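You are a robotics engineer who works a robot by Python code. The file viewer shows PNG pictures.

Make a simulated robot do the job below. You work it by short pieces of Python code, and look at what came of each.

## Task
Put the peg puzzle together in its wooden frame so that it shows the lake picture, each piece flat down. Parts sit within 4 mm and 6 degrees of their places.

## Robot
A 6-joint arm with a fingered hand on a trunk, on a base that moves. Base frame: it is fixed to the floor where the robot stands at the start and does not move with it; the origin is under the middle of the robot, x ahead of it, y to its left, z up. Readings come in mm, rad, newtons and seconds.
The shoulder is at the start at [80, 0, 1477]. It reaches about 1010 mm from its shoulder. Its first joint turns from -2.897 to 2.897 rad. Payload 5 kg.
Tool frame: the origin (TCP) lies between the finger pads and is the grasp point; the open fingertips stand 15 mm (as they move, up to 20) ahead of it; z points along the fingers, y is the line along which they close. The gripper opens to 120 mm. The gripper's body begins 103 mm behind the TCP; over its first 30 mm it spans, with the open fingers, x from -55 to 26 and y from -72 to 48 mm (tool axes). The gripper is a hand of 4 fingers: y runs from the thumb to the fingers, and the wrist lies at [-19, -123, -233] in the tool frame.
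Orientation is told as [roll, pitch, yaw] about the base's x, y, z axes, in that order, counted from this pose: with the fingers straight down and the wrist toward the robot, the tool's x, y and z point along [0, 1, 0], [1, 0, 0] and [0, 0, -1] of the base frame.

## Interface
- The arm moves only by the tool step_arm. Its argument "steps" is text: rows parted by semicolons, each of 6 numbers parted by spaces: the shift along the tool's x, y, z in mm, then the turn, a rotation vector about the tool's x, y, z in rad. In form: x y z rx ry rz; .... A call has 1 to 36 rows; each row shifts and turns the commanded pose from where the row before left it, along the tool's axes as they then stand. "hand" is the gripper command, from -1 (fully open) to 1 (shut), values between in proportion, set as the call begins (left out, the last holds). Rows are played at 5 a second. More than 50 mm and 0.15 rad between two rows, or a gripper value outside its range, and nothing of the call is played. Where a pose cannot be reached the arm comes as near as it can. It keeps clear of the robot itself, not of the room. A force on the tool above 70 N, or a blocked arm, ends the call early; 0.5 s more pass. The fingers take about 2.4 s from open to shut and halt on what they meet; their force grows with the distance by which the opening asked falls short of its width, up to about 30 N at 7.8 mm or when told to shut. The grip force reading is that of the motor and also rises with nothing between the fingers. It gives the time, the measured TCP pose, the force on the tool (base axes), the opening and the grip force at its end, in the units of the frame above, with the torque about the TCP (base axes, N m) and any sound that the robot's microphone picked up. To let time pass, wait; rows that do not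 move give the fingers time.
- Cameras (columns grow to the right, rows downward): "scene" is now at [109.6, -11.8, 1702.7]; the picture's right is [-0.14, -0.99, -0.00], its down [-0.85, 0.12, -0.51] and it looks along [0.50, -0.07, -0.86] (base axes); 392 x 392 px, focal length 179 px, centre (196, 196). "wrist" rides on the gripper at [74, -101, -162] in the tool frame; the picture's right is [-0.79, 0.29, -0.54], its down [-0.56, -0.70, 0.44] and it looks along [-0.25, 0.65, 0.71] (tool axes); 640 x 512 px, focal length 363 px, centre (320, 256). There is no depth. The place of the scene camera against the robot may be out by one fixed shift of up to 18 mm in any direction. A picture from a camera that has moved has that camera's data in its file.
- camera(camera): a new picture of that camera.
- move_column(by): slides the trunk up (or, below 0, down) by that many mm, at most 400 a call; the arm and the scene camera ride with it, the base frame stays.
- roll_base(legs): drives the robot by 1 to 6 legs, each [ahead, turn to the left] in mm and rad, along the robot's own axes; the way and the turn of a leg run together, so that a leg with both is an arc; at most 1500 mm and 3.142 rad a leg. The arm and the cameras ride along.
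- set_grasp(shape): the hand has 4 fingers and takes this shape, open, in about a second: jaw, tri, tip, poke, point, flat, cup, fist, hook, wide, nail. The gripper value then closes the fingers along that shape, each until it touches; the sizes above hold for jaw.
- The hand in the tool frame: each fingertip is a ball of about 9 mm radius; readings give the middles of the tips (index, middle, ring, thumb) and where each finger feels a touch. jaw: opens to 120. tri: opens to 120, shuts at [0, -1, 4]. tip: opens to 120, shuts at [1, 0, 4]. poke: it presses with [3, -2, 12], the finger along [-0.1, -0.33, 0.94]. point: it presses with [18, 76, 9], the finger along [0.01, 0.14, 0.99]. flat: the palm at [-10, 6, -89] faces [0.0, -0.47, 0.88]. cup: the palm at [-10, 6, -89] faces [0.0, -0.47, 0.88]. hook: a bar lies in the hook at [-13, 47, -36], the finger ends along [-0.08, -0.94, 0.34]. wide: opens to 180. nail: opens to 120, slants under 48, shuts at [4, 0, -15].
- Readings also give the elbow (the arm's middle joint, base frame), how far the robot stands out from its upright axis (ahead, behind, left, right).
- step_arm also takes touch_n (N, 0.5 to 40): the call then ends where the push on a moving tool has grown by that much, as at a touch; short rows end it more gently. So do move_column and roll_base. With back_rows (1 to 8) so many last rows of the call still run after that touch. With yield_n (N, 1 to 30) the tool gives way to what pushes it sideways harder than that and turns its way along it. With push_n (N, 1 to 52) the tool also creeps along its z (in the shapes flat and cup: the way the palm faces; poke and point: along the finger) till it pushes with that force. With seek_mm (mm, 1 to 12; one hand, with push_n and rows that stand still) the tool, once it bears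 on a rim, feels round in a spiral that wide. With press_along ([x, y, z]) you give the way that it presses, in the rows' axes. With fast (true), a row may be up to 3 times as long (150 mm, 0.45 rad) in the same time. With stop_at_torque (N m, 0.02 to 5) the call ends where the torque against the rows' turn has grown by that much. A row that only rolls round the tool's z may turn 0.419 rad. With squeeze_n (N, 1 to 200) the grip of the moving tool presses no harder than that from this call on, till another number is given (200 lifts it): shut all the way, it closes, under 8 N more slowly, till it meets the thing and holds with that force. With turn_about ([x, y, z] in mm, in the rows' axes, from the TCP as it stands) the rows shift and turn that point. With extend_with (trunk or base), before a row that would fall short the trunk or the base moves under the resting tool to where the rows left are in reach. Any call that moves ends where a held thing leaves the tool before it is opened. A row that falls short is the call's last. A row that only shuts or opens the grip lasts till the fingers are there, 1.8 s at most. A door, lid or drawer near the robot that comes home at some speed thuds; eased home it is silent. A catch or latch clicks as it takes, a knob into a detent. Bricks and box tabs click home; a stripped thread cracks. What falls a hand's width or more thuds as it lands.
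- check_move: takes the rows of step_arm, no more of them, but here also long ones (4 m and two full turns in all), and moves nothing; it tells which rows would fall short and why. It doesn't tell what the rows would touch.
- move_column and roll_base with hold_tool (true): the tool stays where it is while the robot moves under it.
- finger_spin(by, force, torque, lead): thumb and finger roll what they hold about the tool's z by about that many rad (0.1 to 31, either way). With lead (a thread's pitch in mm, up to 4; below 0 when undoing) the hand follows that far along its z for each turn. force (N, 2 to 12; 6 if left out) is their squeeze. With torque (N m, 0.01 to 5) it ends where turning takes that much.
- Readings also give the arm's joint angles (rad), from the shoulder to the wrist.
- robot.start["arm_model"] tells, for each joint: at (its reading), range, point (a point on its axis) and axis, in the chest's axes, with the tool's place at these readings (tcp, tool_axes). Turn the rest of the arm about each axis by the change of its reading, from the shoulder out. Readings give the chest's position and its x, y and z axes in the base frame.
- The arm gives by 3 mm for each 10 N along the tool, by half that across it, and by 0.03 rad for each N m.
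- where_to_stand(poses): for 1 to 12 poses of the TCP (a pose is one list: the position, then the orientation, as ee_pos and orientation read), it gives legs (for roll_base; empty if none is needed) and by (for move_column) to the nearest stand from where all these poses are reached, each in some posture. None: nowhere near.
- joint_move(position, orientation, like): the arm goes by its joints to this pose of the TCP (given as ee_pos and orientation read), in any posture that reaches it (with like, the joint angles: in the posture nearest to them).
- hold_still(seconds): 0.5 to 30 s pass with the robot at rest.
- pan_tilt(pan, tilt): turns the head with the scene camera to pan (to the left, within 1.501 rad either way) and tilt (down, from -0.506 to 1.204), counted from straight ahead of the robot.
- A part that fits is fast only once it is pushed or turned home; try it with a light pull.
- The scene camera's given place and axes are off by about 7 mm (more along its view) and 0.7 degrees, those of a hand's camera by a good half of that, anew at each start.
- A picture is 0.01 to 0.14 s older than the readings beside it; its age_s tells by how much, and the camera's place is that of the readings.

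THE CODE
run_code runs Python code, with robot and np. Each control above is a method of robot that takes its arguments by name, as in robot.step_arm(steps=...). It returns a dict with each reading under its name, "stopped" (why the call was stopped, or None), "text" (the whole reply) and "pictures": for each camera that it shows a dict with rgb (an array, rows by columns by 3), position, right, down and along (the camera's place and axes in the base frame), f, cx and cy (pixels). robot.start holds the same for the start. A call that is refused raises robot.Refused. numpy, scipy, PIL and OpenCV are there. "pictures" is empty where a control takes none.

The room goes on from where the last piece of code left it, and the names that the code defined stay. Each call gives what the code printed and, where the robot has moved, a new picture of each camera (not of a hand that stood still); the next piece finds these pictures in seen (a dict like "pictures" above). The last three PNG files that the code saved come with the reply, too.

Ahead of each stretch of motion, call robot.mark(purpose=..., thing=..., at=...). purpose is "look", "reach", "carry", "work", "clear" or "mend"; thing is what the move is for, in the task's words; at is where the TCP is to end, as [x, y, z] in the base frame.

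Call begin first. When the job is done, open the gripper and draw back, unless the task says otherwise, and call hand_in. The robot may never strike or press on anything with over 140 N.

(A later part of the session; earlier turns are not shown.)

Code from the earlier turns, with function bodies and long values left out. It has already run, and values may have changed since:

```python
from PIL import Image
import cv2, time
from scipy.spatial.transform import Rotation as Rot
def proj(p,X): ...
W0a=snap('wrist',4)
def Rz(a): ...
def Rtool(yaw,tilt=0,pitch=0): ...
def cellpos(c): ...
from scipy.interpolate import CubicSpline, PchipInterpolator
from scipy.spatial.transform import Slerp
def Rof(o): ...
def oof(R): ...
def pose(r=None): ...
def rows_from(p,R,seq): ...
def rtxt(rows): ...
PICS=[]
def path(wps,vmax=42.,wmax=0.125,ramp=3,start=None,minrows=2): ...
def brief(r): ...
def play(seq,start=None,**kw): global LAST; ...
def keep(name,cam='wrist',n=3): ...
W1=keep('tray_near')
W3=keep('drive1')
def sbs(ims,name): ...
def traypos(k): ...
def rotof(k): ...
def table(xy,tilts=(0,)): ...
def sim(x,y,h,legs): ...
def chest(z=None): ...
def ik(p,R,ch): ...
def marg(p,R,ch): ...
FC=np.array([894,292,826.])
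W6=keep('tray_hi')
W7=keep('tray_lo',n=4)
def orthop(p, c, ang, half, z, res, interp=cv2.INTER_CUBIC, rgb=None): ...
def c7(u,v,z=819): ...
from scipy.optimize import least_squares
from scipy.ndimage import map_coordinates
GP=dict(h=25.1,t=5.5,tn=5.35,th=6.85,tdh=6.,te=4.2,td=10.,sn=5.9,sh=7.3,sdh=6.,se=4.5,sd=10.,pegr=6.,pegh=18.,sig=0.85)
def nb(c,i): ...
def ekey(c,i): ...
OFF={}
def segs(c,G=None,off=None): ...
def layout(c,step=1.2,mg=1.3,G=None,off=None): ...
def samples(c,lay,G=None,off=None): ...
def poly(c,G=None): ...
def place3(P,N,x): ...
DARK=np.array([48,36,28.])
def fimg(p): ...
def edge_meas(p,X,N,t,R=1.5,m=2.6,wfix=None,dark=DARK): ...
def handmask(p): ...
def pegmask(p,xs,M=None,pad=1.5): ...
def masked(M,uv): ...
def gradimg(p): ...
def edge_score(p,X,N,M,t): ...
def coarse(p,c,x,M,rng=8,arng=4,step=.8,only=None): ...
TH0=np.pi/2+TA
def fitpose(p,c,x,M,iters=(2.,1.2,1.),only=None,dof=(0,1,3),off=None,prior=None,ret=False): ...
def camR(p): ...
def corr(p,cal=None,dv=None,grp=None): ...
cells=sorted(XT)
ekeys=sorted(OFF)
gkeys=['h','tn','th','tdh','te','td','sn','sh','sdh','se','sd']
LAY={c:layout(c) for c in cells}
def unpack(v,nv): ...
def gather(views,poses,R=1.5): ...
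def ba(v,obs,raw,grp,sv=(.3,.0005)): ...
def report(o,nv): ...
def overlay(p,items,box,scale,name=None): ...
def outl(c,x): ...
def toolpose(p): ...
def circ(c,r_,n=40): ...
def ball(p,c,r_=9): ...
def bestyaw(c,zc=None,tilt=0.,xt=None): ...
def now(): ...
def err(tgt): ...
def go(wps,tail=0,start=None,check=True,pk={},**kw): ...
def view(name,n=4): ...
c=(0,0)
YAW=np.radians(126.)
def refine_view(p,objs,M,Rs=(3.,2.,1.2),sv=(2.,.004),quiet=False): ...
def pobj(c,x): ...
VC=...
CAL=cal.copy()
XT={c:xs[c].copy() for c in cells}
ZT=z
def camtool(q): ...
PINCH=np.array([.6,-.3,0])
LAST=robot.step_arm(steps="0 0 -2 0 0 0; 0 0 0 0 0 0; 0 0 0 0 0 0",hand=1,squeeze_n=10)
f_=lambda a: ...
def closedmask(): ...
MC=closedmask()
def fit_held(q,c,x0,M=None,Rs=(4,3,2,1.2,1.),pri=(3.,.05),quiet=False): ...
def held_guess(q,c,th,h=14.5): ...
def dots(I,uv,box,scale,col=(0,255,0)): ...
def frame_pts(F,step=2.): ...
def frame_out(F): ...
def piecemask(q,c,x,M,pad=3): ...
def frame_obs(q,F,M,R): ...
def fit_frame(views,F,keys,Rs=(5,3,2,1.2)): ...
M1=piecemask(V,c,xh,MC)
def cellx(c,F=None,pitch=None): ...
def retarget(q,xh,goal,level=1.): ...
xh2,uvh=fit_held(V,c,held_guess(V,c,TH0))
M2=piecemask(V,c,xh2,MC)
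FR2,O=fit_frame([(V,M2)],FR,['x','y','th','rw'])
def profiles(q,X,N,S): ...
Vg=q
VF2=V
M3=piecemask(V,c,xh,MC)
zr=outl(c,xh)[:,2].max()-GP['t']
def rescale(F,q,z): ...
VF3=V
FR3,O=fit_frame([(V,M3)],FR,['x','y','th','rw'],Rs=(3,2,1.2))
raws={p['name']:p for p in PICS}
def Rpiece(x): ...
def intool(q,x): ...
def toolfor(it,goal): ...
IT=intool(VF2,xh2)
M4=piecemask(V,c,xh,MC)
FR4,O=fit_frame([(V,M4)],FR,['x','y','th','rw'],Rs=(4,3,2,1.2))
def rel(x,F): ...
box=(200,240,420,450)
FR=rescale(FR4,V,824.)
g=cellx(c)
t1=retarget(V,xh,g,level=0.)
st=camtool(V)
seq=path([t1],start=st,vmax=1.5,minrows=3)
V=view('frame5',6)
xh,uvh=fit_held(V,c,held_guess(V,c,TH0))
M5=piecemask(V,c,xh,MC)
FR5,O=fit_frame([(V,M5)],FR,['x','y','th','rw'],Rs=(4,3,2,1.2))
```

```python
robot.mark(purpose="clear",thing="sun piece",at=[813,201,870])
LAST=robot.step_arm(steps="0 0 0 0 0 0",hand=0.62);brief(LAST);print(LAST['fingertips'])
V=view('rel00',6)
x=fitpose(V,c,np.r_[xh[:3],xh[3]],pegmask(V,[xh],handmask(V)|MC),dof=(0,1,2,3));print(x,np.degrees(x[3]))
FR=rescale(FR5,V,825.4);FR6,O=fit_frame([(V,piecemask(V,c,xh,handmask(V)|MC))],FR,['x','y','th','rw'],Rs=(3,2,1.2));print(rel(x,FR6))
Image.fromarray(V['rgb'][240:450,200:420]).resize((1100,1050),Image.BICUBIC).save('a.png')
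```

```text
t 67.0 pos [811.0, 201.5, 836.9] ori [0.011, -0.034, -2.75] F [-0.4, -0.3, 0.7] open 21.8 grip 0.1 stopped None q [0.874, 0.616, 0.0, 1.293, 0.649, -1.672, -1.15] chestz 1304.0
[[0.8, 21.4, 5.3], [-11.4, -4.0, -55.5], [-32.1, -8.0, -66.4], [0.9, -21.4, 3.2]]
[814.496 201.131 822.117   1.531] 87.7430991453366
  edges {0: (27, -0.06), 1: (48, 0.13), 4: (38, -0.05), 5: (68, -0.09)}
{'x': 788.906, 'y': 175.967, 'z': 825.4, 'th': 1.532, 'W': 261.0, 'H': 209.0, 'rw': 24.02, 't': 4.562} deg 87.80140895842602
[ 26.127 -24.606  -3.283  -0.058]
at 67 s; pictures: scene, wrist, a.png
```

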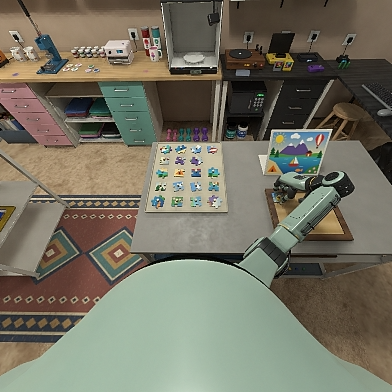

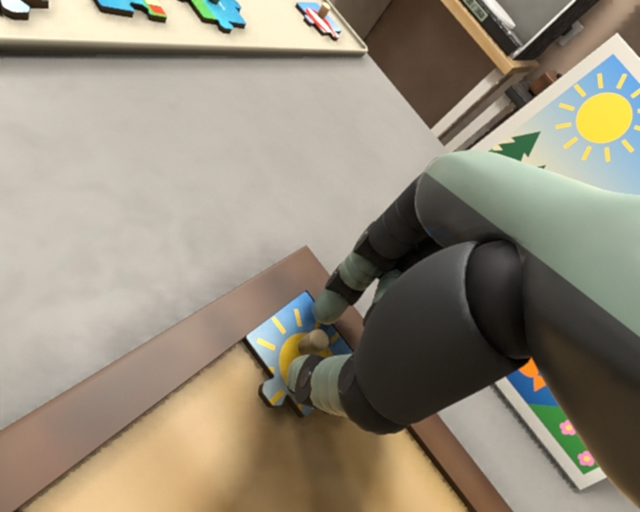

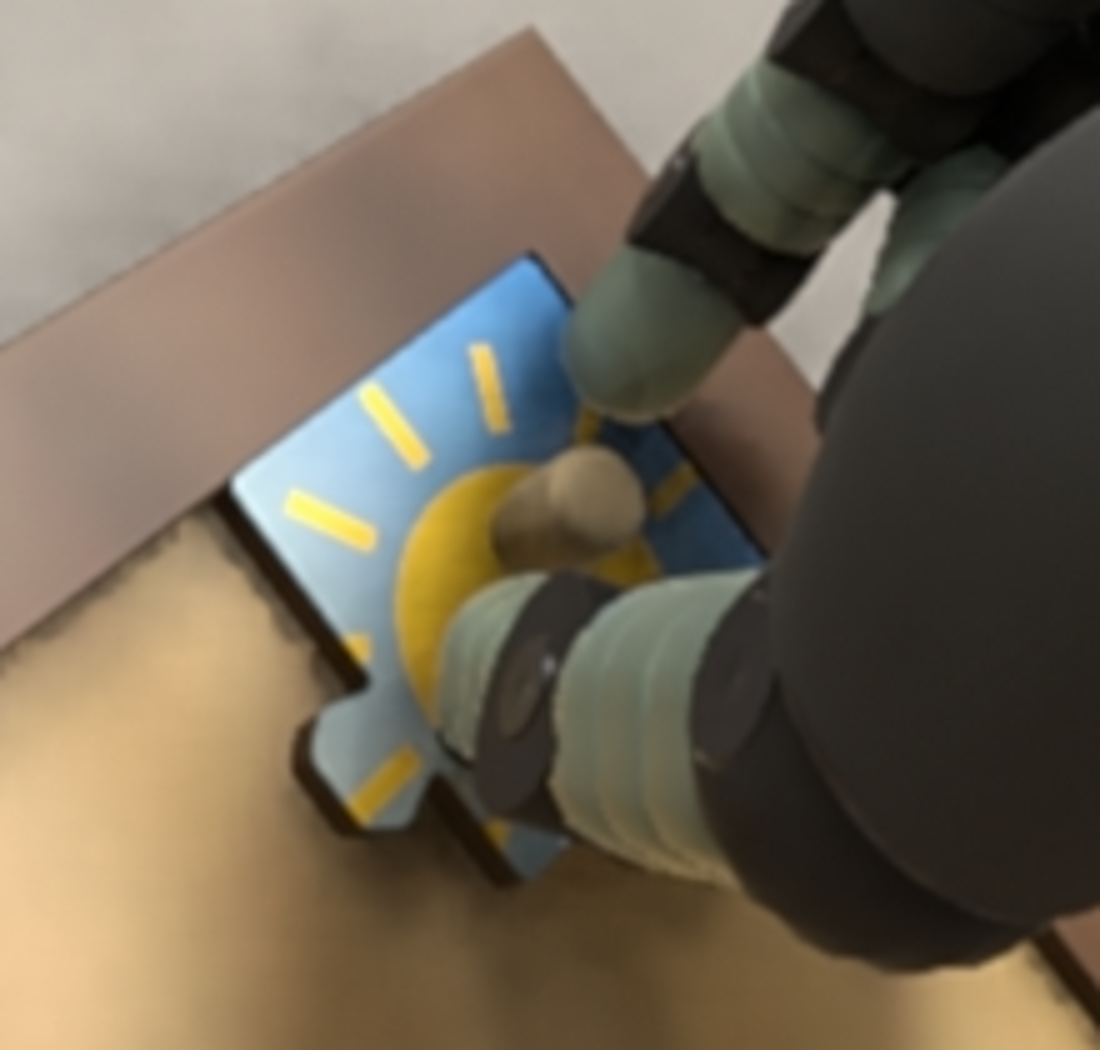

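```python
ZF=823.4;FR=rescale(FR5,corr(raws['frame4']),825.3);FR['t']=4.7;print(FR)
PLACED={(0,0):np.array([814.135,200.675,ZF,np.radians(87.8)])};ONTRAY=[k for k in cells if k!=(0,0)];print(rel(PLACED[0,0],FR))
def wrap(a): return (a+np.pi)%(2*np.pi)-np.pi
def path(wps,vmax=44.,wmax=0.135,start=None,v0=(5.,3.),k=(.7,.5)):
    p0,R0_=start
    P=np.array([p0]+[w[0] for w in wps],float);Rs=Rot.from_matrix([R0_]+[w[1] for w in wps]);L=vmax/wmax
    c=np.maximum(np.maximum(np.linalg.norm(np.diff(P,axis=0),axis=1),(Rs[:-1].inv()*Rs[1:]).magnitude()*L),1e-3)
    u=np.r_[0,np.cumsum(c)];f=PchipInterpolator(u,P);sl=Slerp(u,Rs)
    t=np.linspace(0,u[-1],1500);PP=f(t);RR=sl(t)
    ds=np.maximum(np.maximum(np.linalg.norm(np.diff(PP,axis=0),axis=1),(RR[:-1].inv()*RR[1:]).magnitude()*L),1e-9);s_=np.cumsum(ds)-ds/2
    v=np.minimum(vmax,np.minimum(v0[0]+k[0]*s_,v0[1]+k[1]*(ds.sum()-s_)))
    T=np.r_[0,np.cumsum(ds/v)];n=max(1,int(np.ceil(T[-1])))
    tt=np.clip(np.interp(np.arange(1,n+1)/n*T[-1],T,t),0,u[-1])
    return list(zip(f(tt),sl(tt).as_matrix()))
def yawof(R): return np.arctan2(R[1,1],R[0,1])
def blend(Ra,Rb,f,dyaw):
    """turn from Ra to Rb going round by dyaw"""
    E=Rot.from_matrix((Rz(dyaw)@Ra).T@Rb).as_rotvec()
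    return Rz(dyaw*f)@Ra@Rot.from_rotvec(E*f).as_matrix()
HP=np.array([(x,y,z) for x,y,z in [(0,32,13),(0,-32,13),(10,0,13),(-10,0,13),(29,55,-60),(-60,55,-60),(-60,55,-30),(-60,-20,-40),(29,-70,-80),(-60,-80,-100),(29,60,-155),(-60,60,-155),(-60,-80,-155),(100,-101,-162),(74,-125,-162),(-70,-123,-233),(35,-123,-233),(-19,-175,-233),(38,0,20),(-38,0,20),(0,38,20),(0,-38,20)]],float)
def carddist(X):
    ytop=np.clip((X[:,2]-805)/205,0,1);xf=672-ytop*105
    d=np.stack([np.maximum(X[:,0]-xf,0)*.88+np.maximum(500-X[:,0],0),np.maximum(150-X[:,1],0)+np.maximum(X[:,1]-455,0),np.maximum(X[:,2]-1015,0)],1)
    return np.linalg.norm(d,axis=1).min()
def audit(seq,ch=None):
    ch=ch or chest();P=np.array([a for a,b in seq]);R=np.array([b for a,b in seq]);q,D,el,ww=ik(P,R,ch)
    cd=min(carddist(a+HP@b.T) for a,b in seq)
    print('rows',len(seq),'margin %.2f'%marg(P,R,ch).min(),'q5 %.2f'%np.abs(q[:,4]).max(),'D %.0f'%D.max(),'elbow z %.0f'%el[:,2].min(),'card %.0f'%cd,'max dq %.2f'%np.abs(np.diff(q,axis=0)).max())
    return cd
def transfer(st,tg,up,down,zmid=None,dyaw=None,via=None):
    """rise by up, cross, come straight down by down"""
    dy=wrap(yawof(tg[1])-yawof(st[1])) if dyaw is None else dyaw
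    a=st[0]+[0,0,up];b=tg[0]+[0,0,down];zm=zmid or max(a[2],b[2])+14
    w=[(a,blend(st[1],tg[1],0,dy))] if up>0 else []
    far=min(a[0],b[0])<740 and abs(a[1]-b[1])>200
    mid=(a+b)/2
    if via is not None: mid[:2]=via
    elif far:
        yv=np.clip(30.,min(a[1],b[1])+.4*abs(a[1]-b[1]),min(a[1],b[1])+.6*abs(a[1]-b[1]));lo,hi=(a,b) if a[1]<b[1] else (b,a)
        xv=np.interp(yv,[lo[1],hi[1]],[lo[0],hi[0]]);mid[:2]=max(xv,min(hi[0]-20,xv+70)),yv
    mid[2]=zm;l1=np.linalg.norm(mid-a);l2=np.linalg.norm(b-mid)
    w+=[(mid,blend(st[1],tg[1],l1/(l1+l2),dy)),(b,tg[1])]
    if down>0: w.append(tg)
    return w
def run(w,st,pre=(),pk={},tail=0,**kw):
    seq=list(pre)+path(w,start=pre[-1] if len(pre) else st,**pk);seq+=[seq[-1]]*tail
    assert audit(seq)>25
    c=robot.check_move(steps=rtxt(rows_from(*st,seq)))['text'];assert c.startswith('every'),c
    play(seq,start=st,**kw);print('err',err(seq[-1]),'lean',LAST['chest axes'][2][:2])
GH=14.3;PINCH=np.array([.9,-1.1,0]);OPEN=.6
def grasp_pose(x,yaw,tilt=0.):
    R=Rtool(yaw,tilt);return np.r_[x[:2],x[2]+GH-4.3]-R@(PINCH+[0,0,4.3]),R
def tray_view(c,name):
    V=view(name);M=pegmask(V,[XT[k] for k in ONTRAY],handmask(V)|MC)
    q,_=refine_view(PICS[-1],[pobj(k,XT[k]) for k in ONTRAY],M,Rs=(4,3,2,1.2),sv=(1.,.0015))
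    x=fitpose(q,c,XT[c],M);tp,tR=camtool(q)
    print('piece vs map',(x-XT[c])[:2],'peg in tool',tR.T@(x[:3]-tp));return q,x
NAME={(0,0):'sun piece',(0,1):'sky piece with sun rays',(0,2):'cloud and peak piece',(0,3):'sky piece with small cloud',(0,4):'balloon piece',(1,0):'fir trees piece',(1,1):'left mountain piece',(1,2):'middle mountain piece',(1,3):'mountain and roof piece',(1,4):'balloon basket piece',
(2,0):'shore and beach piece',(2,1):'left lake piece',(2,2):'sail piece',(2,3):'lake and hut piece',(2,4):'right shore piece',(3,0):'tent piece',(3,1):'beach and water piece',(3,2):'boat hull piece',(3,3):'fish piece',(3,4):'flowers piece'}
def ints(p): return [int(round(float(x))) for x in p]
def to_pick(c,yaw,tilt=0.,release=False,dyaw=None,up=26,**kw):
    st=now();tg=grasp_pose(XT[c],yaw,tilt);robot.mark(purpose="reach",thing=NAME[c],at=ints(tg[0]))
    pre=[(st[0]+[0,0,h],st[1]) for h in(.1,.3,.8)] if release else []
    run(transfer(st,tg,up,28,dyaw=dyaw,**kw),st,pre=pre,hand=OPEN)
    return tray_view(c,'pick%d%d'%c)
FC=cellx((1.5,2))[:3]+[0,0,12];print(FC)
def cellpos(c): return np.r_[cellx(c)[:2],ZF+14]
TH0=FR['th']
c=(0,1);YAW=np.radians(150.)
V,xp=to_pick(c,YAW);print(LAST.get('touch'))
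overlay(V,[(outl(c,xp),(255,0,0))],(200,240,420,460),4,'a.png');
```

```text
Traceback (most recent call last):
  File "code48", line 2, in <module>
    ZF=823.4;FR=rescale(FR5,corr(raws['frame4']),825.3);FR['t']=4.7;print(FR)
                                 ~~~~^^^^^^^^^^
KeyError: 'frame4'
at 67 s; pictures: none, as the robot has not moved
```

```python
ZF=823.4;FR=rescale(FR5,V,825.3);FR['t']=4.7;print(FR)
PLACED={(0,0):np.array([814.135,200.675,ZF,np.radians(87.8)])};ONTRAY=[k for k in cells if k!=(0,0)];print(rel(PLACED[0,0],FR))
def wrap(a): return (a+np.pi)%(2*np.pi)-np.pi
def path(wps,vmax=44.,wmax=0.135,start=None,v0=(5.,3.),k=(.7,.5)):
    p0,R0_=start
    P=np.array([p0]+[w[0] for w in wps],float);Rs=Rot.from_matrix([R0_]+[w[1] for w in wps]);L=vmax/wmax
    c=np.maximum(np.maximum(np.linalg.norm(np.diff(P,axis=0),axis=1),(Rs[:-1].inv()*Rs[1:]).magnitude()*L),1e-3)
    u=np.r_[0,np.cumsum(c)];f=PchipInterpolator(u,P);sl=Slerp(u,Rs)
    t=np.linspace(0,u[-1],1500);PP=f(t);RR=sl(t)
    ds=np.maximum(np.maximum(np.linalg.norm(np.diff(PP,axis=0),axis=1),(RR[:-1].inv()*RR[1:]).magnitude()*L),1e-9);s_=np.cumsum(ds)-ds/2
    v=np.minimum(vmax,np.minimum(v0[0]+k[0]*s_,v0[1]+k[1]*(ds.sum()-s_)))
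    T=np.r_[0,np.cumsum(ds/v)];n=max(1,int(np.ceil(T[-1])))
    tt=np.clip(np.interp(np.arange(1,n+1)/n*T[-1],T,t),0,u[-1])
    return list(zip(f(tt),sl(tt).as_matrix()))
def yawof(R): return np.arctan2(R[1,1],R[0,1])
def blend(Ra,Rb,f,dyaw):
    """turn from Ra to Rb going round by dyaw"""
    E=Rot.from_matrix((Rz(dyaw)@Ra).T@Rb).as_rotvec()
    return Rz(dyaw*f)@Ra@Rot.from_rotvec(E*f).as_matrix()
HP=np.array([(x,y,z) for x,y,z in [(0,32,13),(0,-32,13),(10,0,13),(-10,0,13),(29,55,-60),(-60,55,-60),(-60,55,-30),(-60,-20,-40),(29,-70,-80),(-60,-80,-100),(29,60,-155),(-60,60,-155),(-60,-80,-155),(100,-101,-162),(74,-125,-162),(-70,-123,-233),(35,-123,-233),(-19,-175,-233),(38,0,20),(-38,0,20),(0,38,20),(0,-38,20)]],float)
def carddist(X):
    ytop=np.clip((X[:,2]-805)/205,0,1);xf=672-ytop*105
    d=np.stack([np.maximum(X[:,0]-xf,0)*.88+np.maximum(500-X[:,0],0),np.maximum(150-X[:,1],0)+np.maximum(X[:,1]-455,0),np.maximum(X[:,2]-1015,0)],1)
    return np.linalg.norm(d,axis=1).min()
def audit(seq,ch=None):
    ch=ch or chest();P=np.array([a for a,b in seq]);R=np.array([b for a,b in seq]);q,D,el,ww=ik(P,R,ch)
    cd=min(carddist(a+HP@b.T) for a,b in seq)
    print('rows',len(seq),'margin %.2f'%marg(P,R,ch).min(),'q5 %.2f'%np.abs(q[:,4]).max(),'D %.0f'%D.max(),'elbow z %.0f'%el[:,2].min(),'card %.0f'%cd,'max dq %.2f'%np.abs(np.diff(q,axis=0)).max())
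    return cd
def transfer(st,tg,up,down,zmid=None,dyaw=None,via=None):
    """rise by up, cross, come straight down by down"""
    dy=wrap(yawof(tg[1])-yawof(st[1])) if dyaw is None else dyaw
    a=st[0]+[0,0,up];b=tg[0]+[0,0,down];zm=zmid or max(a[2],b[2])+14
    w=[(a,blend(st[1],tg[1],0,dy))] if up>0 else []
    far=min(a[0],b[0])<740 and abs(a[1]-b[1])>200
    mid=(a+b)/2
    if via is not None: mid[:2]=via
    elif far:
        yv=np.clip(30.,min(a[1],b[1])+.4*abs(a[1]-b[1]),min(a[1],b[1])+.6*abs(a[1]-b[1]));lo,hi=(a,b) if a[1]<b[1] else (b,a)
        xv=np.interp(yv,[lo[1],hi[1]],[lo[0],hi[0]]);mid[:2]=max(xv,min(hi[0]-20,xv+70)),yv
    mid[2]=zm;l1=np.linalg.norm(mid-a);l2=np.linalg.norm(b-mid)
    w+=[(mid,blend(st[1],tg[1],l1/(l1+l2),dy)),(b,tg[1])]
    if down>0: w.append(tg)
    return w
def run(w,st,pre=(),pk={},tail=0,**kw):
    seq=list(pre)+path(w,start=pre[-1] if len(pre) else st,**pk);seq+=[seq[-1]]*tail
    assert audit(seq)>25
    c=robot.check_move(steps=rtxt(rows_from(*st,seq)))['text'];assert c.startswith('every'),c
    play(seq,start=st,**kw);print('err',err(seq[-1]),'lean',LAST['chest axes'][2][:2])
GH=14.3;PINCH=np.array([.9,-1.1,0]);OPEN=.6
def grasp_pose(x,yaw,tilt=0.):
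    R=Rtool(yaw,tilt);return np.r_[x[:2],x[2]+GH-4.3]-R@(PINCH+[0,0,4.3]),R
def tray_view(c,name):
    V=view(name);M=pegmask(V,[XT[k] for k in ONTRAY],handmask(V)|MC)
    q,_=refine_view(PICS[-1],[pobj(k,XT[k]) for k in ONTRAY],M,Rs=(4,3,2,1.2),sv=(1.,.0015))
    x=fitpose(q,c,XT[c],M);tp,tR=camtool(q)
    print('piece vs map',(x-XT[c])[:2],'peg in tool',tR.T@(x[:3]-tp));return q,x
NAME={(0,0):'sun piece',(0,1):'sky piece with sun rays',(0,2):'cloud and peak piece',(0,3):'sky piece with small cloud',(0,4):'balloon piece',(1,0):'fir trees piece',(1,1):'left mountain piece',(1,2):'middle mountain piece',(1,3):'mountain and roof piece',(1,4):'balloon basket piece',
(2,0):'shore and beach piece',(2,1):'left lake piece',(2,2):'sail piece',(2,3):'lake and hut piece',(2,4):'right shore piece',(3,0):'tent piece',(3,1):'beach and water piece',(3,2):'boat hull piece',(3,3):'fish piece',(3,4):'flowers piece'}
def ints(p): return [int(round(float(x))) for x in p]
def to_pick(c,yaw,tilt=0.,release=False,dyaw=None,up=26,**kw):
    st=now();tg=grasp_pose(XT[c],yaw,tilt);robot.mark(purpose="reach",thing=NAME[c],at=ints(tg[0]))
    pre=[(st[0]+[0,0,h],st[1]) for h in(.1,.3,.8)] if release else []
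    run(transfer(st,tg,up,28,dyaw=dyaw,**kw),st,pre=pre,hand=OPEN)
    return tray_view(c,'pick%d%d'%c)
def cellpos(c): return np.r_[cellx(c)[:2],ZF+14]
TH0=FR['th']
c=(0,1);YAW=np.radians(150.)
V,xp=to_pick(c,YAW);print(LAST.get('touch'))
overlay(V,[(outl(c,xp),(255,0,0))],(200,240,420,460),4,'a.png');
```

```text
{'x': np.float64(787.2631993569023), 'y': np.float64(175.49441871187366), 'z': 825.3, 'th': np.float64(1.5332885305793953), 'W': 261.0, 'H': 209.0, 'rw': np.float64(24.224449309802143), 't': 4.7}
[ 26.171 -25.909  -1.9    -0.051]
rows 19 margin 0.15 q5 1.72 D 641 elbow z 915 card 91 max dq 0.17
t 71.1 pos [721.8, -275.7, 830.0] ori [-0.003, 0.002, 2.618] F [0.4, 0.0, -0.6] open 22.6 grip 0.1 stopped None q [-0.286, 0.304, 0.0, 1.787, -0.447, -1.599, 0.648] chestz 1303.9
err [-0.082 -0.015  0.801  1.848 -2.498  0.02 ] lean [0.0006, 0.0115]
view fit n 1725 rms px 0.35 dv [ 0.635 -0.117 -0.685 -0.438 -0.468 -0.565]
piece vs map [-0.122 -0.021] peg in tool [ 1.224 -0.763 15.924]
None
at 71 s; pictures: scene, wrist, a.png
```

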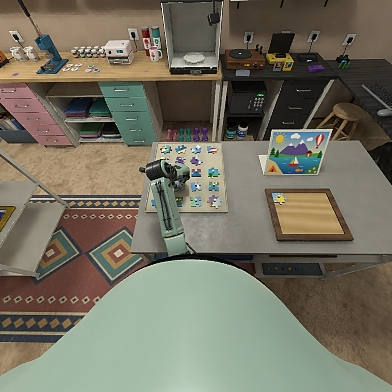

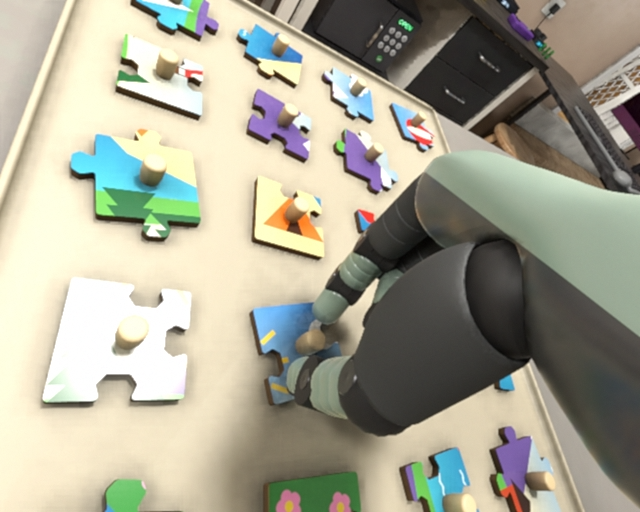

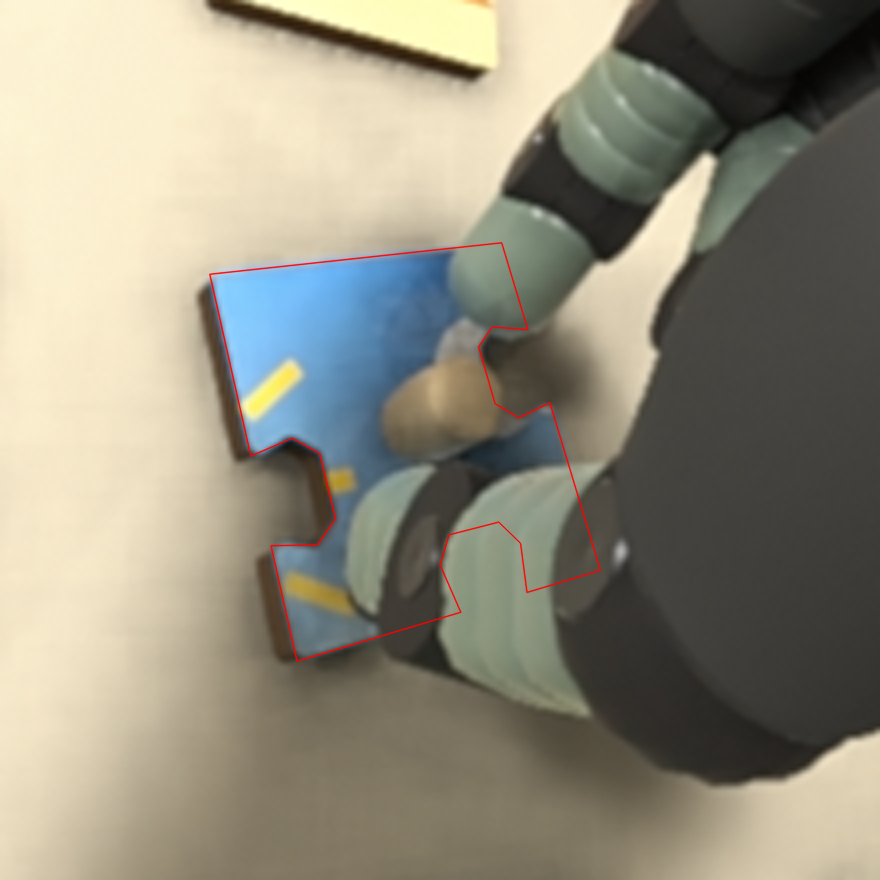

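```python
TWIST=np.radians(4.);HOV=13.
def carry(c,V,xp,yaw,tilt=0.,dyaw=None,goal=None,hov=None,up=28,**kw):
    st=camtool(V);g=grasp_pose(xp,yaw,tilt)
    it=(g[1].T@(xp[:3]-g[0]),g[1].T@Rz(xp[3]+TWIST))
    gx=(cellx(c) if goal is None else np.array(goal));gx[2]=ZF+(hov or HOV);tg=toolfor(it,gx)
    robot.mark(purpose="carry",thing=NAME[c],at=ints(tg[0]-[0,0,HOV]))
    run(transfer(g,tg,up,18,dyaw=dyaw,**kw),st,pre=[g]*4,hand=1,squeeze_n=10)
    if c in ONTRAY: ONTRAY.remove(c)
    return it
def placed_obj(k,x):
    P,N,si,kn=samples(k,layout(k,.8,1.1));wall=np.array([nb(k,i) is None for i in si]);adj=np.array([nb(k,i) in PLACED for i in si])
    return P[~wall],N[~wall],np.where(adj,.45,np.nan)[~wall]
def survey(raw,M,Rs=(3,2,1.2,1.),sp=(.35,.006),upd=True,quiet=False):
    """camera pose and placed pieces from one picture"""
    q=corr(raw);ks=[]
    for k,x in PLACED.items():
        P,N,wf=placed_obj(k,x);X,_=place3(P,N,x)
        if ((X-q['position'])@q['along']).min()>50 and (~masked(M,proj(q,X))).sum()>15: ks.append(k)
    v=np.zeros(6+3*len(ks));PO={k:placed_obj(k,PLACED[k]) for k in ks}
    def xs_(v): return {k:PLACED[k]+[v[6+3*i],v[7+3*i],0,v[8+3*i]] for i,k in enumerate(ks)}
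    XF,NF,KF=frame_pts(FR)
    for R in Rs:
        q=corr(raw,dv=v[:6]);xs=xs_(v);O={}
        for k in ks:
            P,N,wf=PO[k];X,NN=place3(P,N,xs[k]);m=edge_meas(q,X,NN,GP['t'],R=R,wfix=wf,dark=np.array([45,33,22.]));ok=m['ok']&~masked(M,m['uv'])&(m['sd']<.5)
            O[k]=(P[ok],m['uv'][ok],m['ni'][ok],m['sd'][ok])
        Mf=M.copy()
        for k,x in PLACED.items():
            if ((outl(k,x)-q['position'])@q['along']).min()>30: Mf=piecemask(q,k,x,Mf,pad=3)
        try: fo=frame_obs(q,FR,Mf,R)
        except cv2.error: fo=(np.zeros(0,int),np.zeros((0,2)),np.zeros((0,2)),np.zeros(0),np.zeros(0,int))
        fw=np.where(np.isin(fo[4],FSURE),1/2.5,1/12.)
        def f(v):
            q=corr(raw,dv=v[:6]);xs=xs_(v)
            r=[((proj(q,place3(O[k][0],None,xs[k])[0])-O[k][1])*O[k][2]).sum(1)/O[k][3]/2 for k in ks]
            r.append(((proj(q,XF[fo[0]])-fo[1])*fo[2]).sum(1)/fo[3]*fw)
            return np.concatenate(r+[v[:6]/([1.]*3+[.0015]*3)/2,v[6:]/np.tile([sp[0],sp[0],sp[1]],len(ks))/2])
        o=least_squares(f,v,loss='soft_l1',f_scale=.5,x_scale=[1]*3+[.003]*3+[1,1,.03]*len(ks));v=o.x
    q=corr(raw,dv=v[:6]);xs=xs_(v);j=0;info={}
    for k in ks:
        n=len(O[k][0]);info[k]=(n,float(np.sqrt(np.mean(np.minimum((o.fun[j:j+n]*O[k][3]*2)**2,1)))) if n else 0);j+=n
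    r_=o.fun[j:j+len(fo[0])]*fo[3]/fw
    if not quiet:
        print('dv',v[:6]*[1,1,1,1e3,1e3,1e3],'frame',{int(k):(int((fo[4]==k).sum()),round(float(np.median(r_[fo[4]==k])),2)) for k in np.unique(fo[4])})
        for k in ks: print('  ',k,'n %d rms %.2f'%info[k],'off',cellerr(k,xs[k])[[0,1,3]],'moved',(xs[k]-PLACED[k])[:2])
    if upd: PLACED.update(xs)
    return q,np.concatenate([O[k][1] for k in ks]+[fo[1]])
FSURE=[0,1,4,5]
def cellerr(k,x):
    e=rel(x,FR)-rel(cellx(k),FR);e[2]=x[2]-ZF;return e
def look_place(c,name,th=None,h=14.3,img='a.png',upd=True):
    V=view(name,6);raw=PICS[-1]
    xh,_=fit_held(V,c,held_guess(V,c,TH0 if th is None else th,h),quiet=True)
    M=pegmask(V,PLACED.values(),piecemask(V,c,xh,MC));raw['M']=M
    q,uv=survey(raw,M,upd=upd)
    it=intool(V,xh);tp,tR=camtool(q);Rp=tR@it[1];th_=np.arctan2(Rp[1,0],Rp[0,0]);tl=Rot.from_matrix(Rp@Rz(th_).T).as_rotvec()
    xh,uvh=fit_held(q,c,np.r_[tp+tR@it[0],th_,tl[:2]],Rs=(1.2,1.))
    print('HELD off',cellerr(c,xh),'in tool',intool(q,xh)[0]);raw['q']=q;raw['xh']=xh;raw['placed']={k:x.copy() for k,x in PLACED.items()};raw['c']=c
    box=(120,200,440,512)
    if img: Image.fromarray(dots(overlay(q,[],box,4.5),np.r_[uv,uvh],box,4.5,(255,0,0))).save(img)
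    return q,xh
it0=carry(c,V,xp,YAW)
V,xh=look_place(c,'hov01')
```

```text
rows 23 margin 0.17 q5 1.72 D 578 elbow z 917 card 115 max dq 0.10
t 76.2 pos [815.4, 254.9, 849.5] ori [-0.004, 0.007, 2.348] F [0.1, 0.1, 0.5] open 6.1 grip 10.1 stopped None q [0.757, 0.478, 0.0, 1.587, -0.012, -1.417, -0.002] chestz 1304.0
err [-0.515  0.813 -2.695 -4.46  -5.657  0.655] lean [0.0006, 0.0117]
dv [ 0.573  1.037 -0.7    2.555 -1.229 -2.785] frame {1: (10, 0.02), 4: (68, -0.0), 5: (4, 0.21)}
   (0, 0) n 133 rms 0.19 off [-0.337 -0.335 -0.003] moved [ 0.718 -0.235]
held n 177 rms px 0.19 x [816.591 252.765 836.626] deg [89.192  0.159 -1.368] sd [0.052 0.134 0.351] [0.179 0.716 0.369]
HELD off [ 0.016 -0.109 13.226  1.341] in tool [ 1.541 -1.405 11.823]
at 76 s; pictures: scene, wrist, a.png
```

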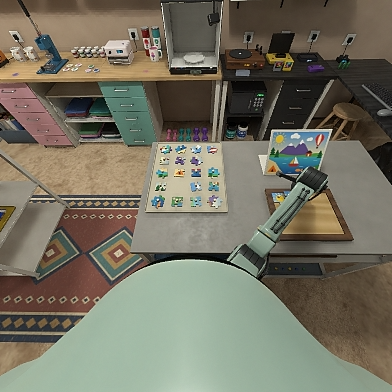

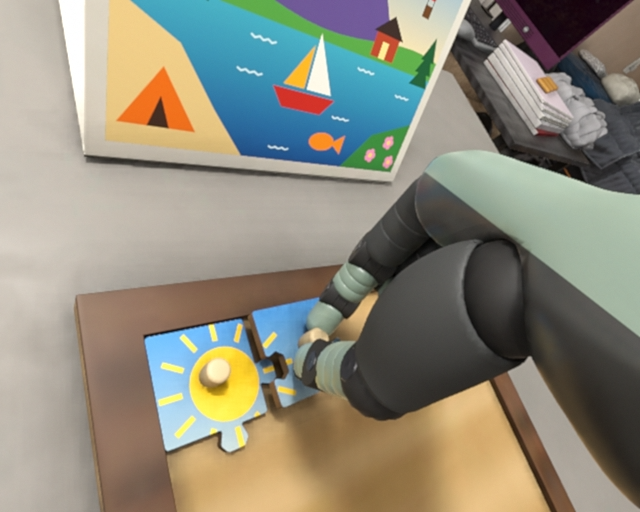

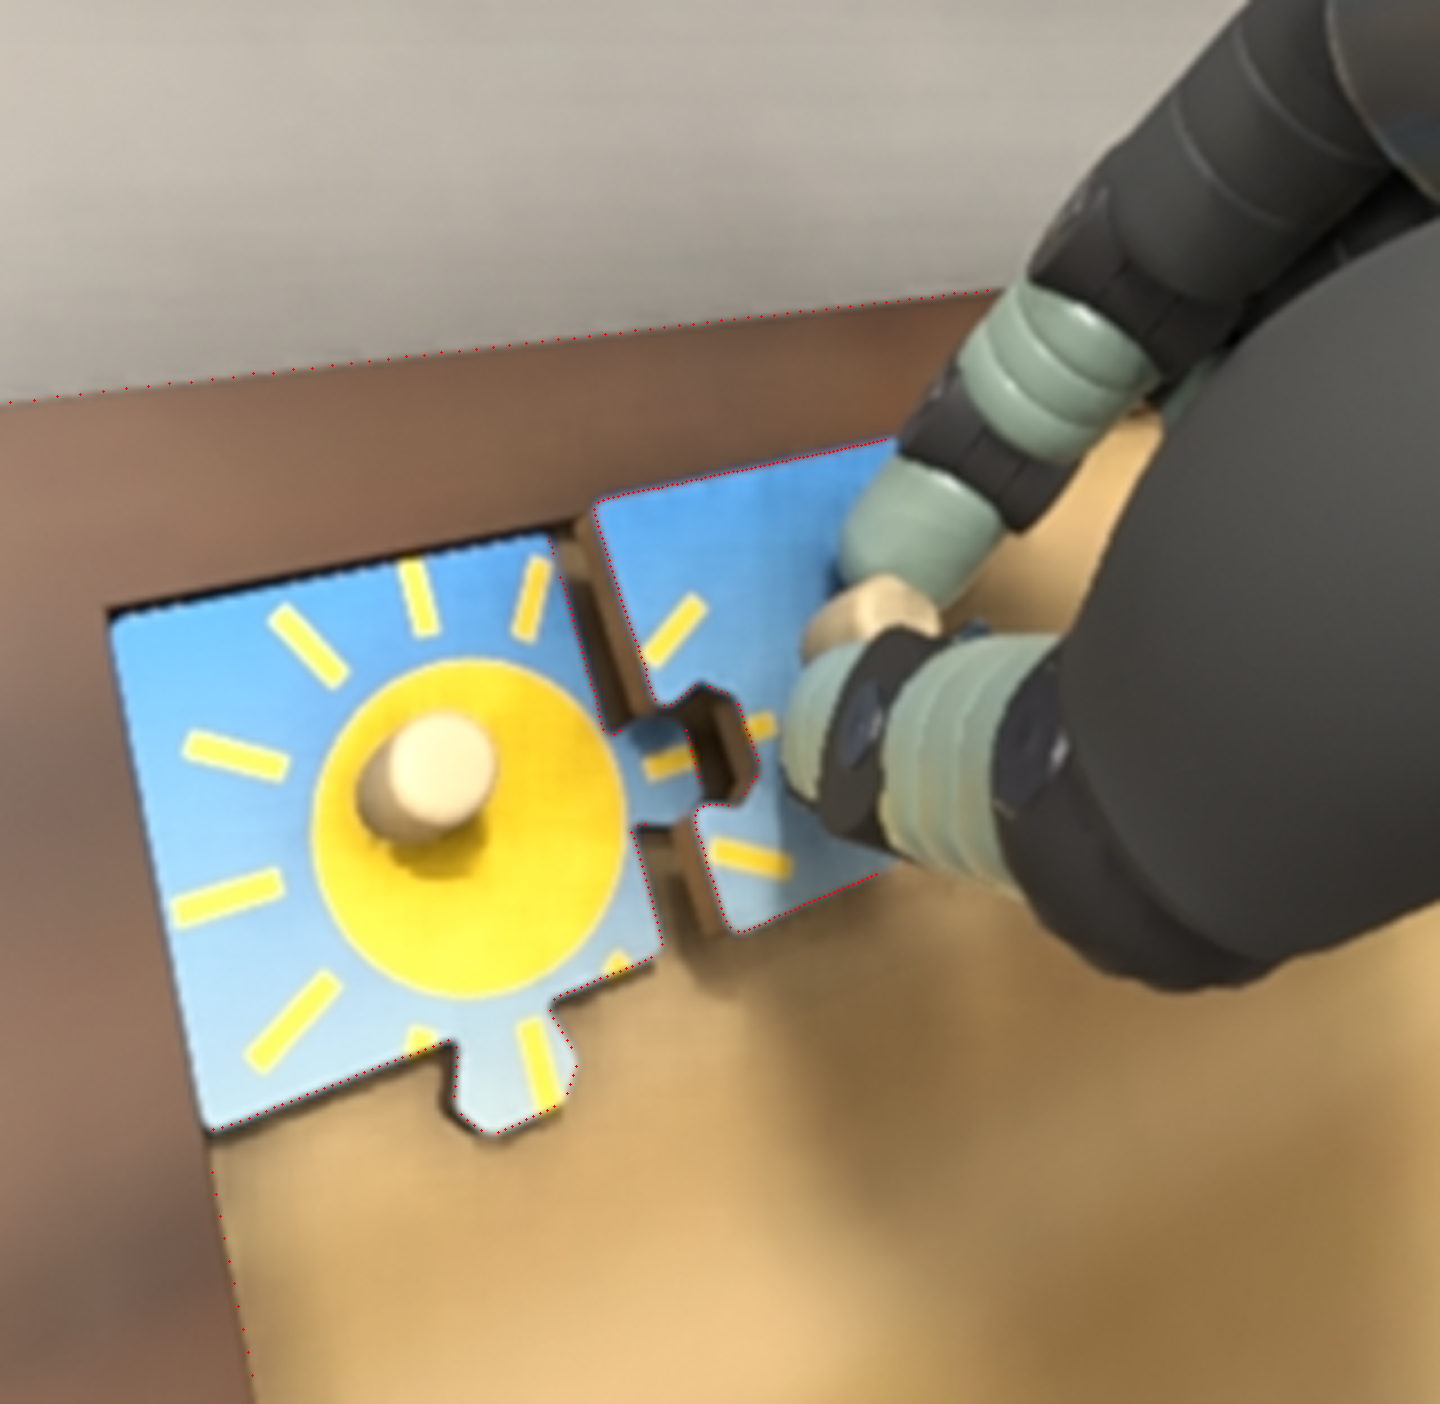

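```python
raws={p['name']:p for p in PICS}
def with_gamma(q,gm):
    q=dict(q);q['f32']=(255*(q['rgb'].astype(np.float32)/255)**gm);return q
TV=[(VC[4],handmask(VC[4]),cells),(VC[5],handmask(VC[5]),cells),(Vg,handmask(Vg),cells)]
qq,_=refine_view(raws['pick01'],[pobj(k,XT[k]) for k in cells if k!=(0,0)],pegmask(corr(raws['pick01']),XT.values(),handmask(V)|MC),Rs=(4,3,2,1.2),sv=(1.,.0015))
TV.append((qq,handmask(qq)|MC,[k for k in cells if k!=(0,0)]))
for gm in(1.,1.5,2.2):
    rows=[]
    for q_,Mh,ks in TV:
        q_=with_gamma(q_,gm);M=pegmask(q_,XT.values(),Mh.copy())
        for k in ks:
            P,N,si,kn=samples(k,layout(k,1.,2.));X,NN=place3(P,N,XT[k])
            if ((X-q_['position'])@q_['along']).min()<50: continue
            m=edge_meas(q_,X,NN,GP['t'],R=1.2,dark=255*(DARK/255)**gm);ok=m['ok']&~masked(M,m['uv'])&(m['sd']<.4)&~kn&(m['k']>.9)
            L=lambda d:map_coordinates(q_['rgb'].mean(2),((m['uv']+m['ni']*d)[:,::-1]-.5).T,order=1)
            a,b=L(-2),L(2);rows.append(np.c_[m['e'],m['w'],(a-b)/(a+b),m['k'],a,m['sse']][ok])
    A=np.concatenate(rows);print('gamma',gm,'n',len(A),'std',A[:,0].std().round(3))
    for nm,s_ in(('far, darker top',(A[:,1]==0)&(A[:,2]<-.03)),('far, brighter',(A[:,1]==0)&(A[:,2]>.03)),('thin side',(A[:,1]>0)&(A[:,1]<1.5)),('mid side',(A[:,1]>1.5)&(A[:,1]<3.5)),('wide',A[:,1]>3.5),('near, bright top',(A[:,1]>1.5)&(A[:,4]>220)),('near, dark top',(A[:,1]>1.5)&(A[:,4]<150))):
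        print('   ',nm,s_.sum(),'bias px %.2f sd %.2f contrast %.2f'%(np.median(A[s_,0]),A[s_,0].std(),A[s_,2].mean()))
X,NN=place3(np.c_[np.linspace(-24,-5,30),np.full(30,-GP['h'])],np.tile([0,-1.],(30,1)),PLACED[0,0]);print(profiles(V,X,NN,np.arange(-2,3,.2)).mean(0)[:,2].round())
X,NN=place3(np.c_[np.linspace(-24,-5,30),np.full(30,GP['h'])],np.tile([0,1.],(30,1)),xh);print(profiles(V,X,NN,np.arange(-2,3,.2)).mean(0)[:,2].round())
```

```text
view fit n 1725 rms px 0.35 dv [ 0.635 -0.117 -0.685 -0.438 -0.468 -0.565]
code51:17: RuntimeWarning: invalid value encountered in divide
  a,b=L(-2),L(2);rows.append(np.c_[m['e'],m['w'],(a-b)/(a+b),m['k'],a,m['sse']][ok])
gamma 1.0 n 3117 std 0.286
    far, darker top 452 bias px -0.09 sd 0.23 contrast -0.14
    far, brighter 875 bias px 0.10 sd 0.31 contrast 0.11
    thin side 481 bias px 0.10 sd 0.38 contrast 0.05
    mid side 530 bias px 0.11 sd 0.21 contrast 0.31
    wide 430 bias px 0.08 sd 0.15 contrast 0.54
    near, bright top 363 bias px 0.07 sd 0.16 contrast 0.57
    near, dark top 328 bias px 0.12 sd 0.22 contrast 0.30
gamma 1.5 n 3188 std 0.278
    far, darker top 452 bias px -0.00 sd 0.22 contrast -0.14
    far, brighter 882 bias px 0.08 sd 0.31 contrast 0.11
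    thin side 502 bias px 0.05 sd 0.36 contrast 0.05
    mid side 537 bias px 0.06 sd 0.20 contrast 0.31
    wide 430 bias px -0.06 sd 0.14 contrast 0.54
    near, bright top 366 bias px -0.04 sd 0.16 contrast 0.57
    near, dark top 331 bias px 0.05 sd 0.22 contrast 0.29
gamma 2.2 n 3154 std 0.293
    far, darker top 451 bias px 0.11 sd 0.23 contrast -0.14
    far, brighter 876 bias px 0.05 sd 0.31 contrast 0.11
    thin side 466 bias px -0.01 sd 0.34 contrast 0.06
    mid side 543 bias px -0.04 sd 0.22 contrast 0.32
    wide 430 bias px -0.24 sd 0.14 contrast 0.53
    near, bright top 369 bias px -0.17 sd 0.18 contrast 0.57
    near, dark top 332 bias px -0.10 sd 0.26 contrast 0.29
[243. 242. 242. 242. 243. 245. 245. 240. 224. 195. 154. 111.  77.  58.  52.  53.  57.  65.  77.  91. 102. 108. 110. 111. 111.]
[240. 240. 240. 240. 239. 236. 231. 221. 205. 185. 161. 136. 113.  95.  81.  73.  69.  66.  65.  64.  64.  64.  64.  64.  65.]
at 76 s; pictures: none, as the robot has not moved
```

```python
GM=1.4
def fimg(p):
    if p.get('gm')!=GM: p['f32']=(255*(p['rgb'].astype(np.float32)/255)**GM);p['gm']=GM
    return p['f32']
_em=edge_meas
def edge_meas(p,X,N,t,R=1.5,m=2.6,wfix=None,dark=DARK): return _em(p,X,N,t,R,m,wfix,255*(dark/255)**GM)
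def proj(p,X):
    X=np.asarray(X,float)-np.array(p['position'])
    zz=X@np.array(p['along']);a=(X@np.array(p['right']))/zz;b=(X@np.array(p['down']))/zz;s_=p['f']*p.get('fs',1)*(1+p.get('k1',0)*np.minimum(a*a+b*b,1.5))
    return np.stack([p['cx']+s_*a,p['cy']+s_*b],-1)
for p in PICS+[W0a]:
    if p.get('cam','wrist')=='wrist': fimg(p)
VIEWS=[W0a,W1,W3,W6,W7,raws['hover00'],raws['grasp00'],raws['pick01']];PRES=[cells]*7+[[k for k in cells if k!=(0,0)]]
VC=[];DV=[]
for p,ks in zip(VIEWS,PRES):
    q_,d_=refine_view(p,[pobj(k,XT[k]) for k in ks],pegmask(corr(p),XT.values(),handmask(p)|MC),Rs=(3,2,1.2),sv=(1.,.0015),quiet=True);VC.append(q_);DV.append(d_)
def gather(views,poses,R=1.2):
    obs=[]
    for vi,(p,d) in enumerate(zip(views,poses)):
        M=pegmask(p,d.values(),handmask(p)|MC)
        for c_,x in d.items():
            P,N,si,kn=samples(c_,LAY[c_]);X,NN=place3(P,N,x)
            if ((X-p['position'])@p['along']).min()<50: continue
            m=edge_meas(p,X,NN,GP['t'],R=R);ok=m['ok']&~masked(M,m['uv'])&(m['sd']<.5)&(m['k']>.55)
            if ok.sum()>10: obs.append((vi,c_,ok,m['uv'][ok],m['ni'][ok],m['sd'][ok]*np.where(m['top'][ok].min(1)>250,2,1)/np.minimum(m['k'][ok],1.2)))
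    return obs
def ba2(v,obs,raw,sv=(.8,.0012)):
    nv=len(raw)
    def res(v):
        cal,z,gr,G,of,xs,dv=unpack(v,nv)
        vs=[{**corr(p,cal,dv[i]),'fs':1+gr[0,0],'k1':gr[0,1]} for i,p in enumerate(raw)]
        W={k:place3(samples(k,LAY[k],G,{i:of[ekey(k,i)] for i in range(4) if nb(k,i)})[0]*[1+gr[0,2],1-gr[0,2]],None,xs[k])[0] for k in cells}
        r=np.concatenate([((proj(vs[vi],W[k][ok])-uv)*ni).sum(1)/(sd*2) for vi,k,ok,uv,ni,sd in obs]);r=np.sign(r)*np.sqrt(2*(np.sqrt(1+4*r*r)-1))/2
        return np.r_[r,cal/([3]*3+[.005]*3),(gr/.02).ravel(),(dv/([sv[0]]*3+[sv[1]]*3)).ravel()]
    return least_squares(res,v,x_scale=np.r_[[1]*3,[.003]*3,1,[.003]*6,[1]*42,[1,1,.03]*20,([1]*3+[.003]*3)*nv],max_nfev=6)
v=np.r_[CAL,ZT,np.zeros(6),[GP[k] for k in gkeys],[OFF[k] for k in ekeys],np.array([XT[k][[0,1,3]] for k in cells]).ravel(),np.ravel(DV)]
obs=gather(VC,[{k:XT[k] for k in ks} for ks in PRES])
o=ba2(v,obs,VIEWS);cal,z,gr,G,of,xs,dv=report(o,8);print(gr[0]*1000,np.sqrt(np.diag(np.linalg.pinv(o.jac.T@o.jac)))[7:10]*1000)
print(max(abs(of[k]-OFF[k]) for k in OFF))
```

```text
n 11719 rms 0.4625119187147728 cal [ 0.285 -2.782  1.707  4.586  0.167  1.974] sd [1.659 1.381 2.168 1.112 0.95  1.391 3.056] z 814.6834545661449 grp [-0.001  0.     0.001  0.    -0.     0.   ]
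{'h': 25.91, 'tn': 5.02, 'th': 7.23, 'tdh': 6.58, 'te': 4.37, 'td': 10.47, 'sn': 5.75, 'sh': 7.34, 'sdh': 6.61, 'se': 4.48, 'sd': 10.37}
[[ 0.181 -0.033  0.142  1.412 -0.153  0.024]
 [-0.027 -0.072 -0.269  1.381  0.6    0.514]
 [-0.037 -0.028 -0.076  1.137  1.016  1.248]
 [-0.709 -0.048 -0.042 -0.633 -1.329 -0.781]
 [ 0.255 -0.148  0.342 -1.397 -1.019  0.955]
 [ 0.137 -0.329  0.051 -1.024  0.777  0.022]
 [-0.281  0.501  0.397 -0.632  0.726 -1.629]
 [ 0.502 -0.04  -0.424  0.012 -0.622 -0.242]]
[-1.128  0.175  0.551] [0.547 0.278 0.184]
0.23758571167299314
at 76 s; pictures: none, as the robot has not moved
```

```python
GP.update({k:G[k] for k in gkeys});OFF.update(of)
def fit_held(q,c,x0,M=None,Rs=(4,3,2,1.2,1.),pri=(3.,.04),quiet=False):
    M=MC if M is None else M
    x=np.array(x0,float);P,N,si,kn=samples(c,layout(c,.7,1.2));xp=x.copy()
    for R in Rs:
        X,NN=place3(P,N,x);m=edge_meas(q,X,NN,GP['t'],R=R,dark=np.array([85,62,40.]));ok=m['ok']&~masked(M,m['uv'])&(m['sd']<.5)
        sd=m['sd'][ok]*np.where(kn[ok],1.6,1.)
        f=lambda xx:np.r_[((proj(q,place3(P[ok],None,xx)[0])-m['uv'][ok])*m['ni'][ok]).sum(1)/sd/2,(xx[2]-xp[2])/pri[0]/2,xx[4:]/pri[1]/2]
        o=least_squares(f,x,loss='soft_l1',f_scale=.5,x_scale=[1,1,1,.03,.03,.03]);x=o.x
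    s_=np.sqrt(np.diag(np.linalg.pinv(o.jac.T@o.jac)));rms=np.sqrt(np.mean(np.minimum((o.fun[:-3]*sd*2)**2,1)))
    if not quiet: print('held n',ok.sum(),'rms px %.2f'%rms,'x',x[:3],'deg',np.degrees(x[3:]),'sd',s_[:3],np.degrees(s_[3:]))
    return x,m['uv'][ok]
for nm in('closed00','frame1','frame2','frame4','frame5'):
    q_=corr(raws[nm]);x_,_=fit_held(q_,(0,0),held_guess(q_,(0,0),TH0 if nm!='closed00' else XT[0,0][3]),quiet=True);print(nm,intool(q_,x_)[0],np.degrees(x_[4:]))
raw=raws['hov01'];V,_=survey(raw,raw['M'],upd=False)
xh,_=fit_held(V,c,xh);print(cellerr(c,xh),intool(V,xh)[0])
Mf=piecemask(V,(0,0),PLACED[0,0],raw['M'])
F2,O=fit_frame([(V,Mf)],FR,['W'],Rs=(5,4,3,2,1.2))
F2,O=fit_frame([(V,Mf)],F2,['x','y','th','W','rw'],Rs=(3,2,1.2))
box=(0,240,640,512);Image.fromarray(dots(overlay(V,[(a,(0,0,255)) for a in frame_out(F2)[:0]],box,2.8),O[0][1],box,2.8,(255,0,0))).save('a.png')
```

```text
closed00 [ 0.69  -0.532 15.018] [ 0.22  -0.081]
frame1 [ 1.028 -1.305 13.985] [ 1.486 -1.524]
frame2 [ 1.002 -1.217 14.044] [0.038 0.024]
frame4 [ 0.427 -1.133 14.015] [0.185 0.704]
frame5 [ 0.532 -1.425 14.407] [0.186 0.326]
dv [-0.27   0.592 -1.77   1.192  5.403 -4.732] frame {1: (10, 0.01), 3: (49, -0.47), 4: (68, -0.0), 5: (9, 0.15), 7: (44, -0.15)}
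   (0, 0) n 134 rms 0.20 off [-0.047 -0.616 -0.102] moved [0.292 0.279]
held n 177 rms px 0.16 x [816.923 252.888 837.072] deg [89.141 -0.115 -1.301] sd [0.053 0.127 0.368] [0.189 0.762 0.38 ]
[ 0.152 -0.437 13.672  1.29 ] [ 1.349 -1.13  12.558]
  edges {1: (10, 0.0), 3: (50, -0.35), 4: (68, -0.01), 5: (9, 0.45), 7: (44, -0.28)}
{'x': 787.263, 'y': 175.494, 'z': 825.3, 'th': 1.533, 'W': 260.788, 'H': 209.0, 'rw': 24.224, 't': 4.7} deg 87.85096157801502
  edges {1: (11, -0.06), 3: (49, 0.0), 4: (69, 0.01), 7: (44, 0.0)}
{'x': 788.226, 'y': 175.399, 'z': 825.3, 'th': 1.534, 'W': 260.278, 'H': 209.0, 'rw': 25.18, 't': 4.7} deg 87.86654097978966
at 76 s; pictures: a.png
```

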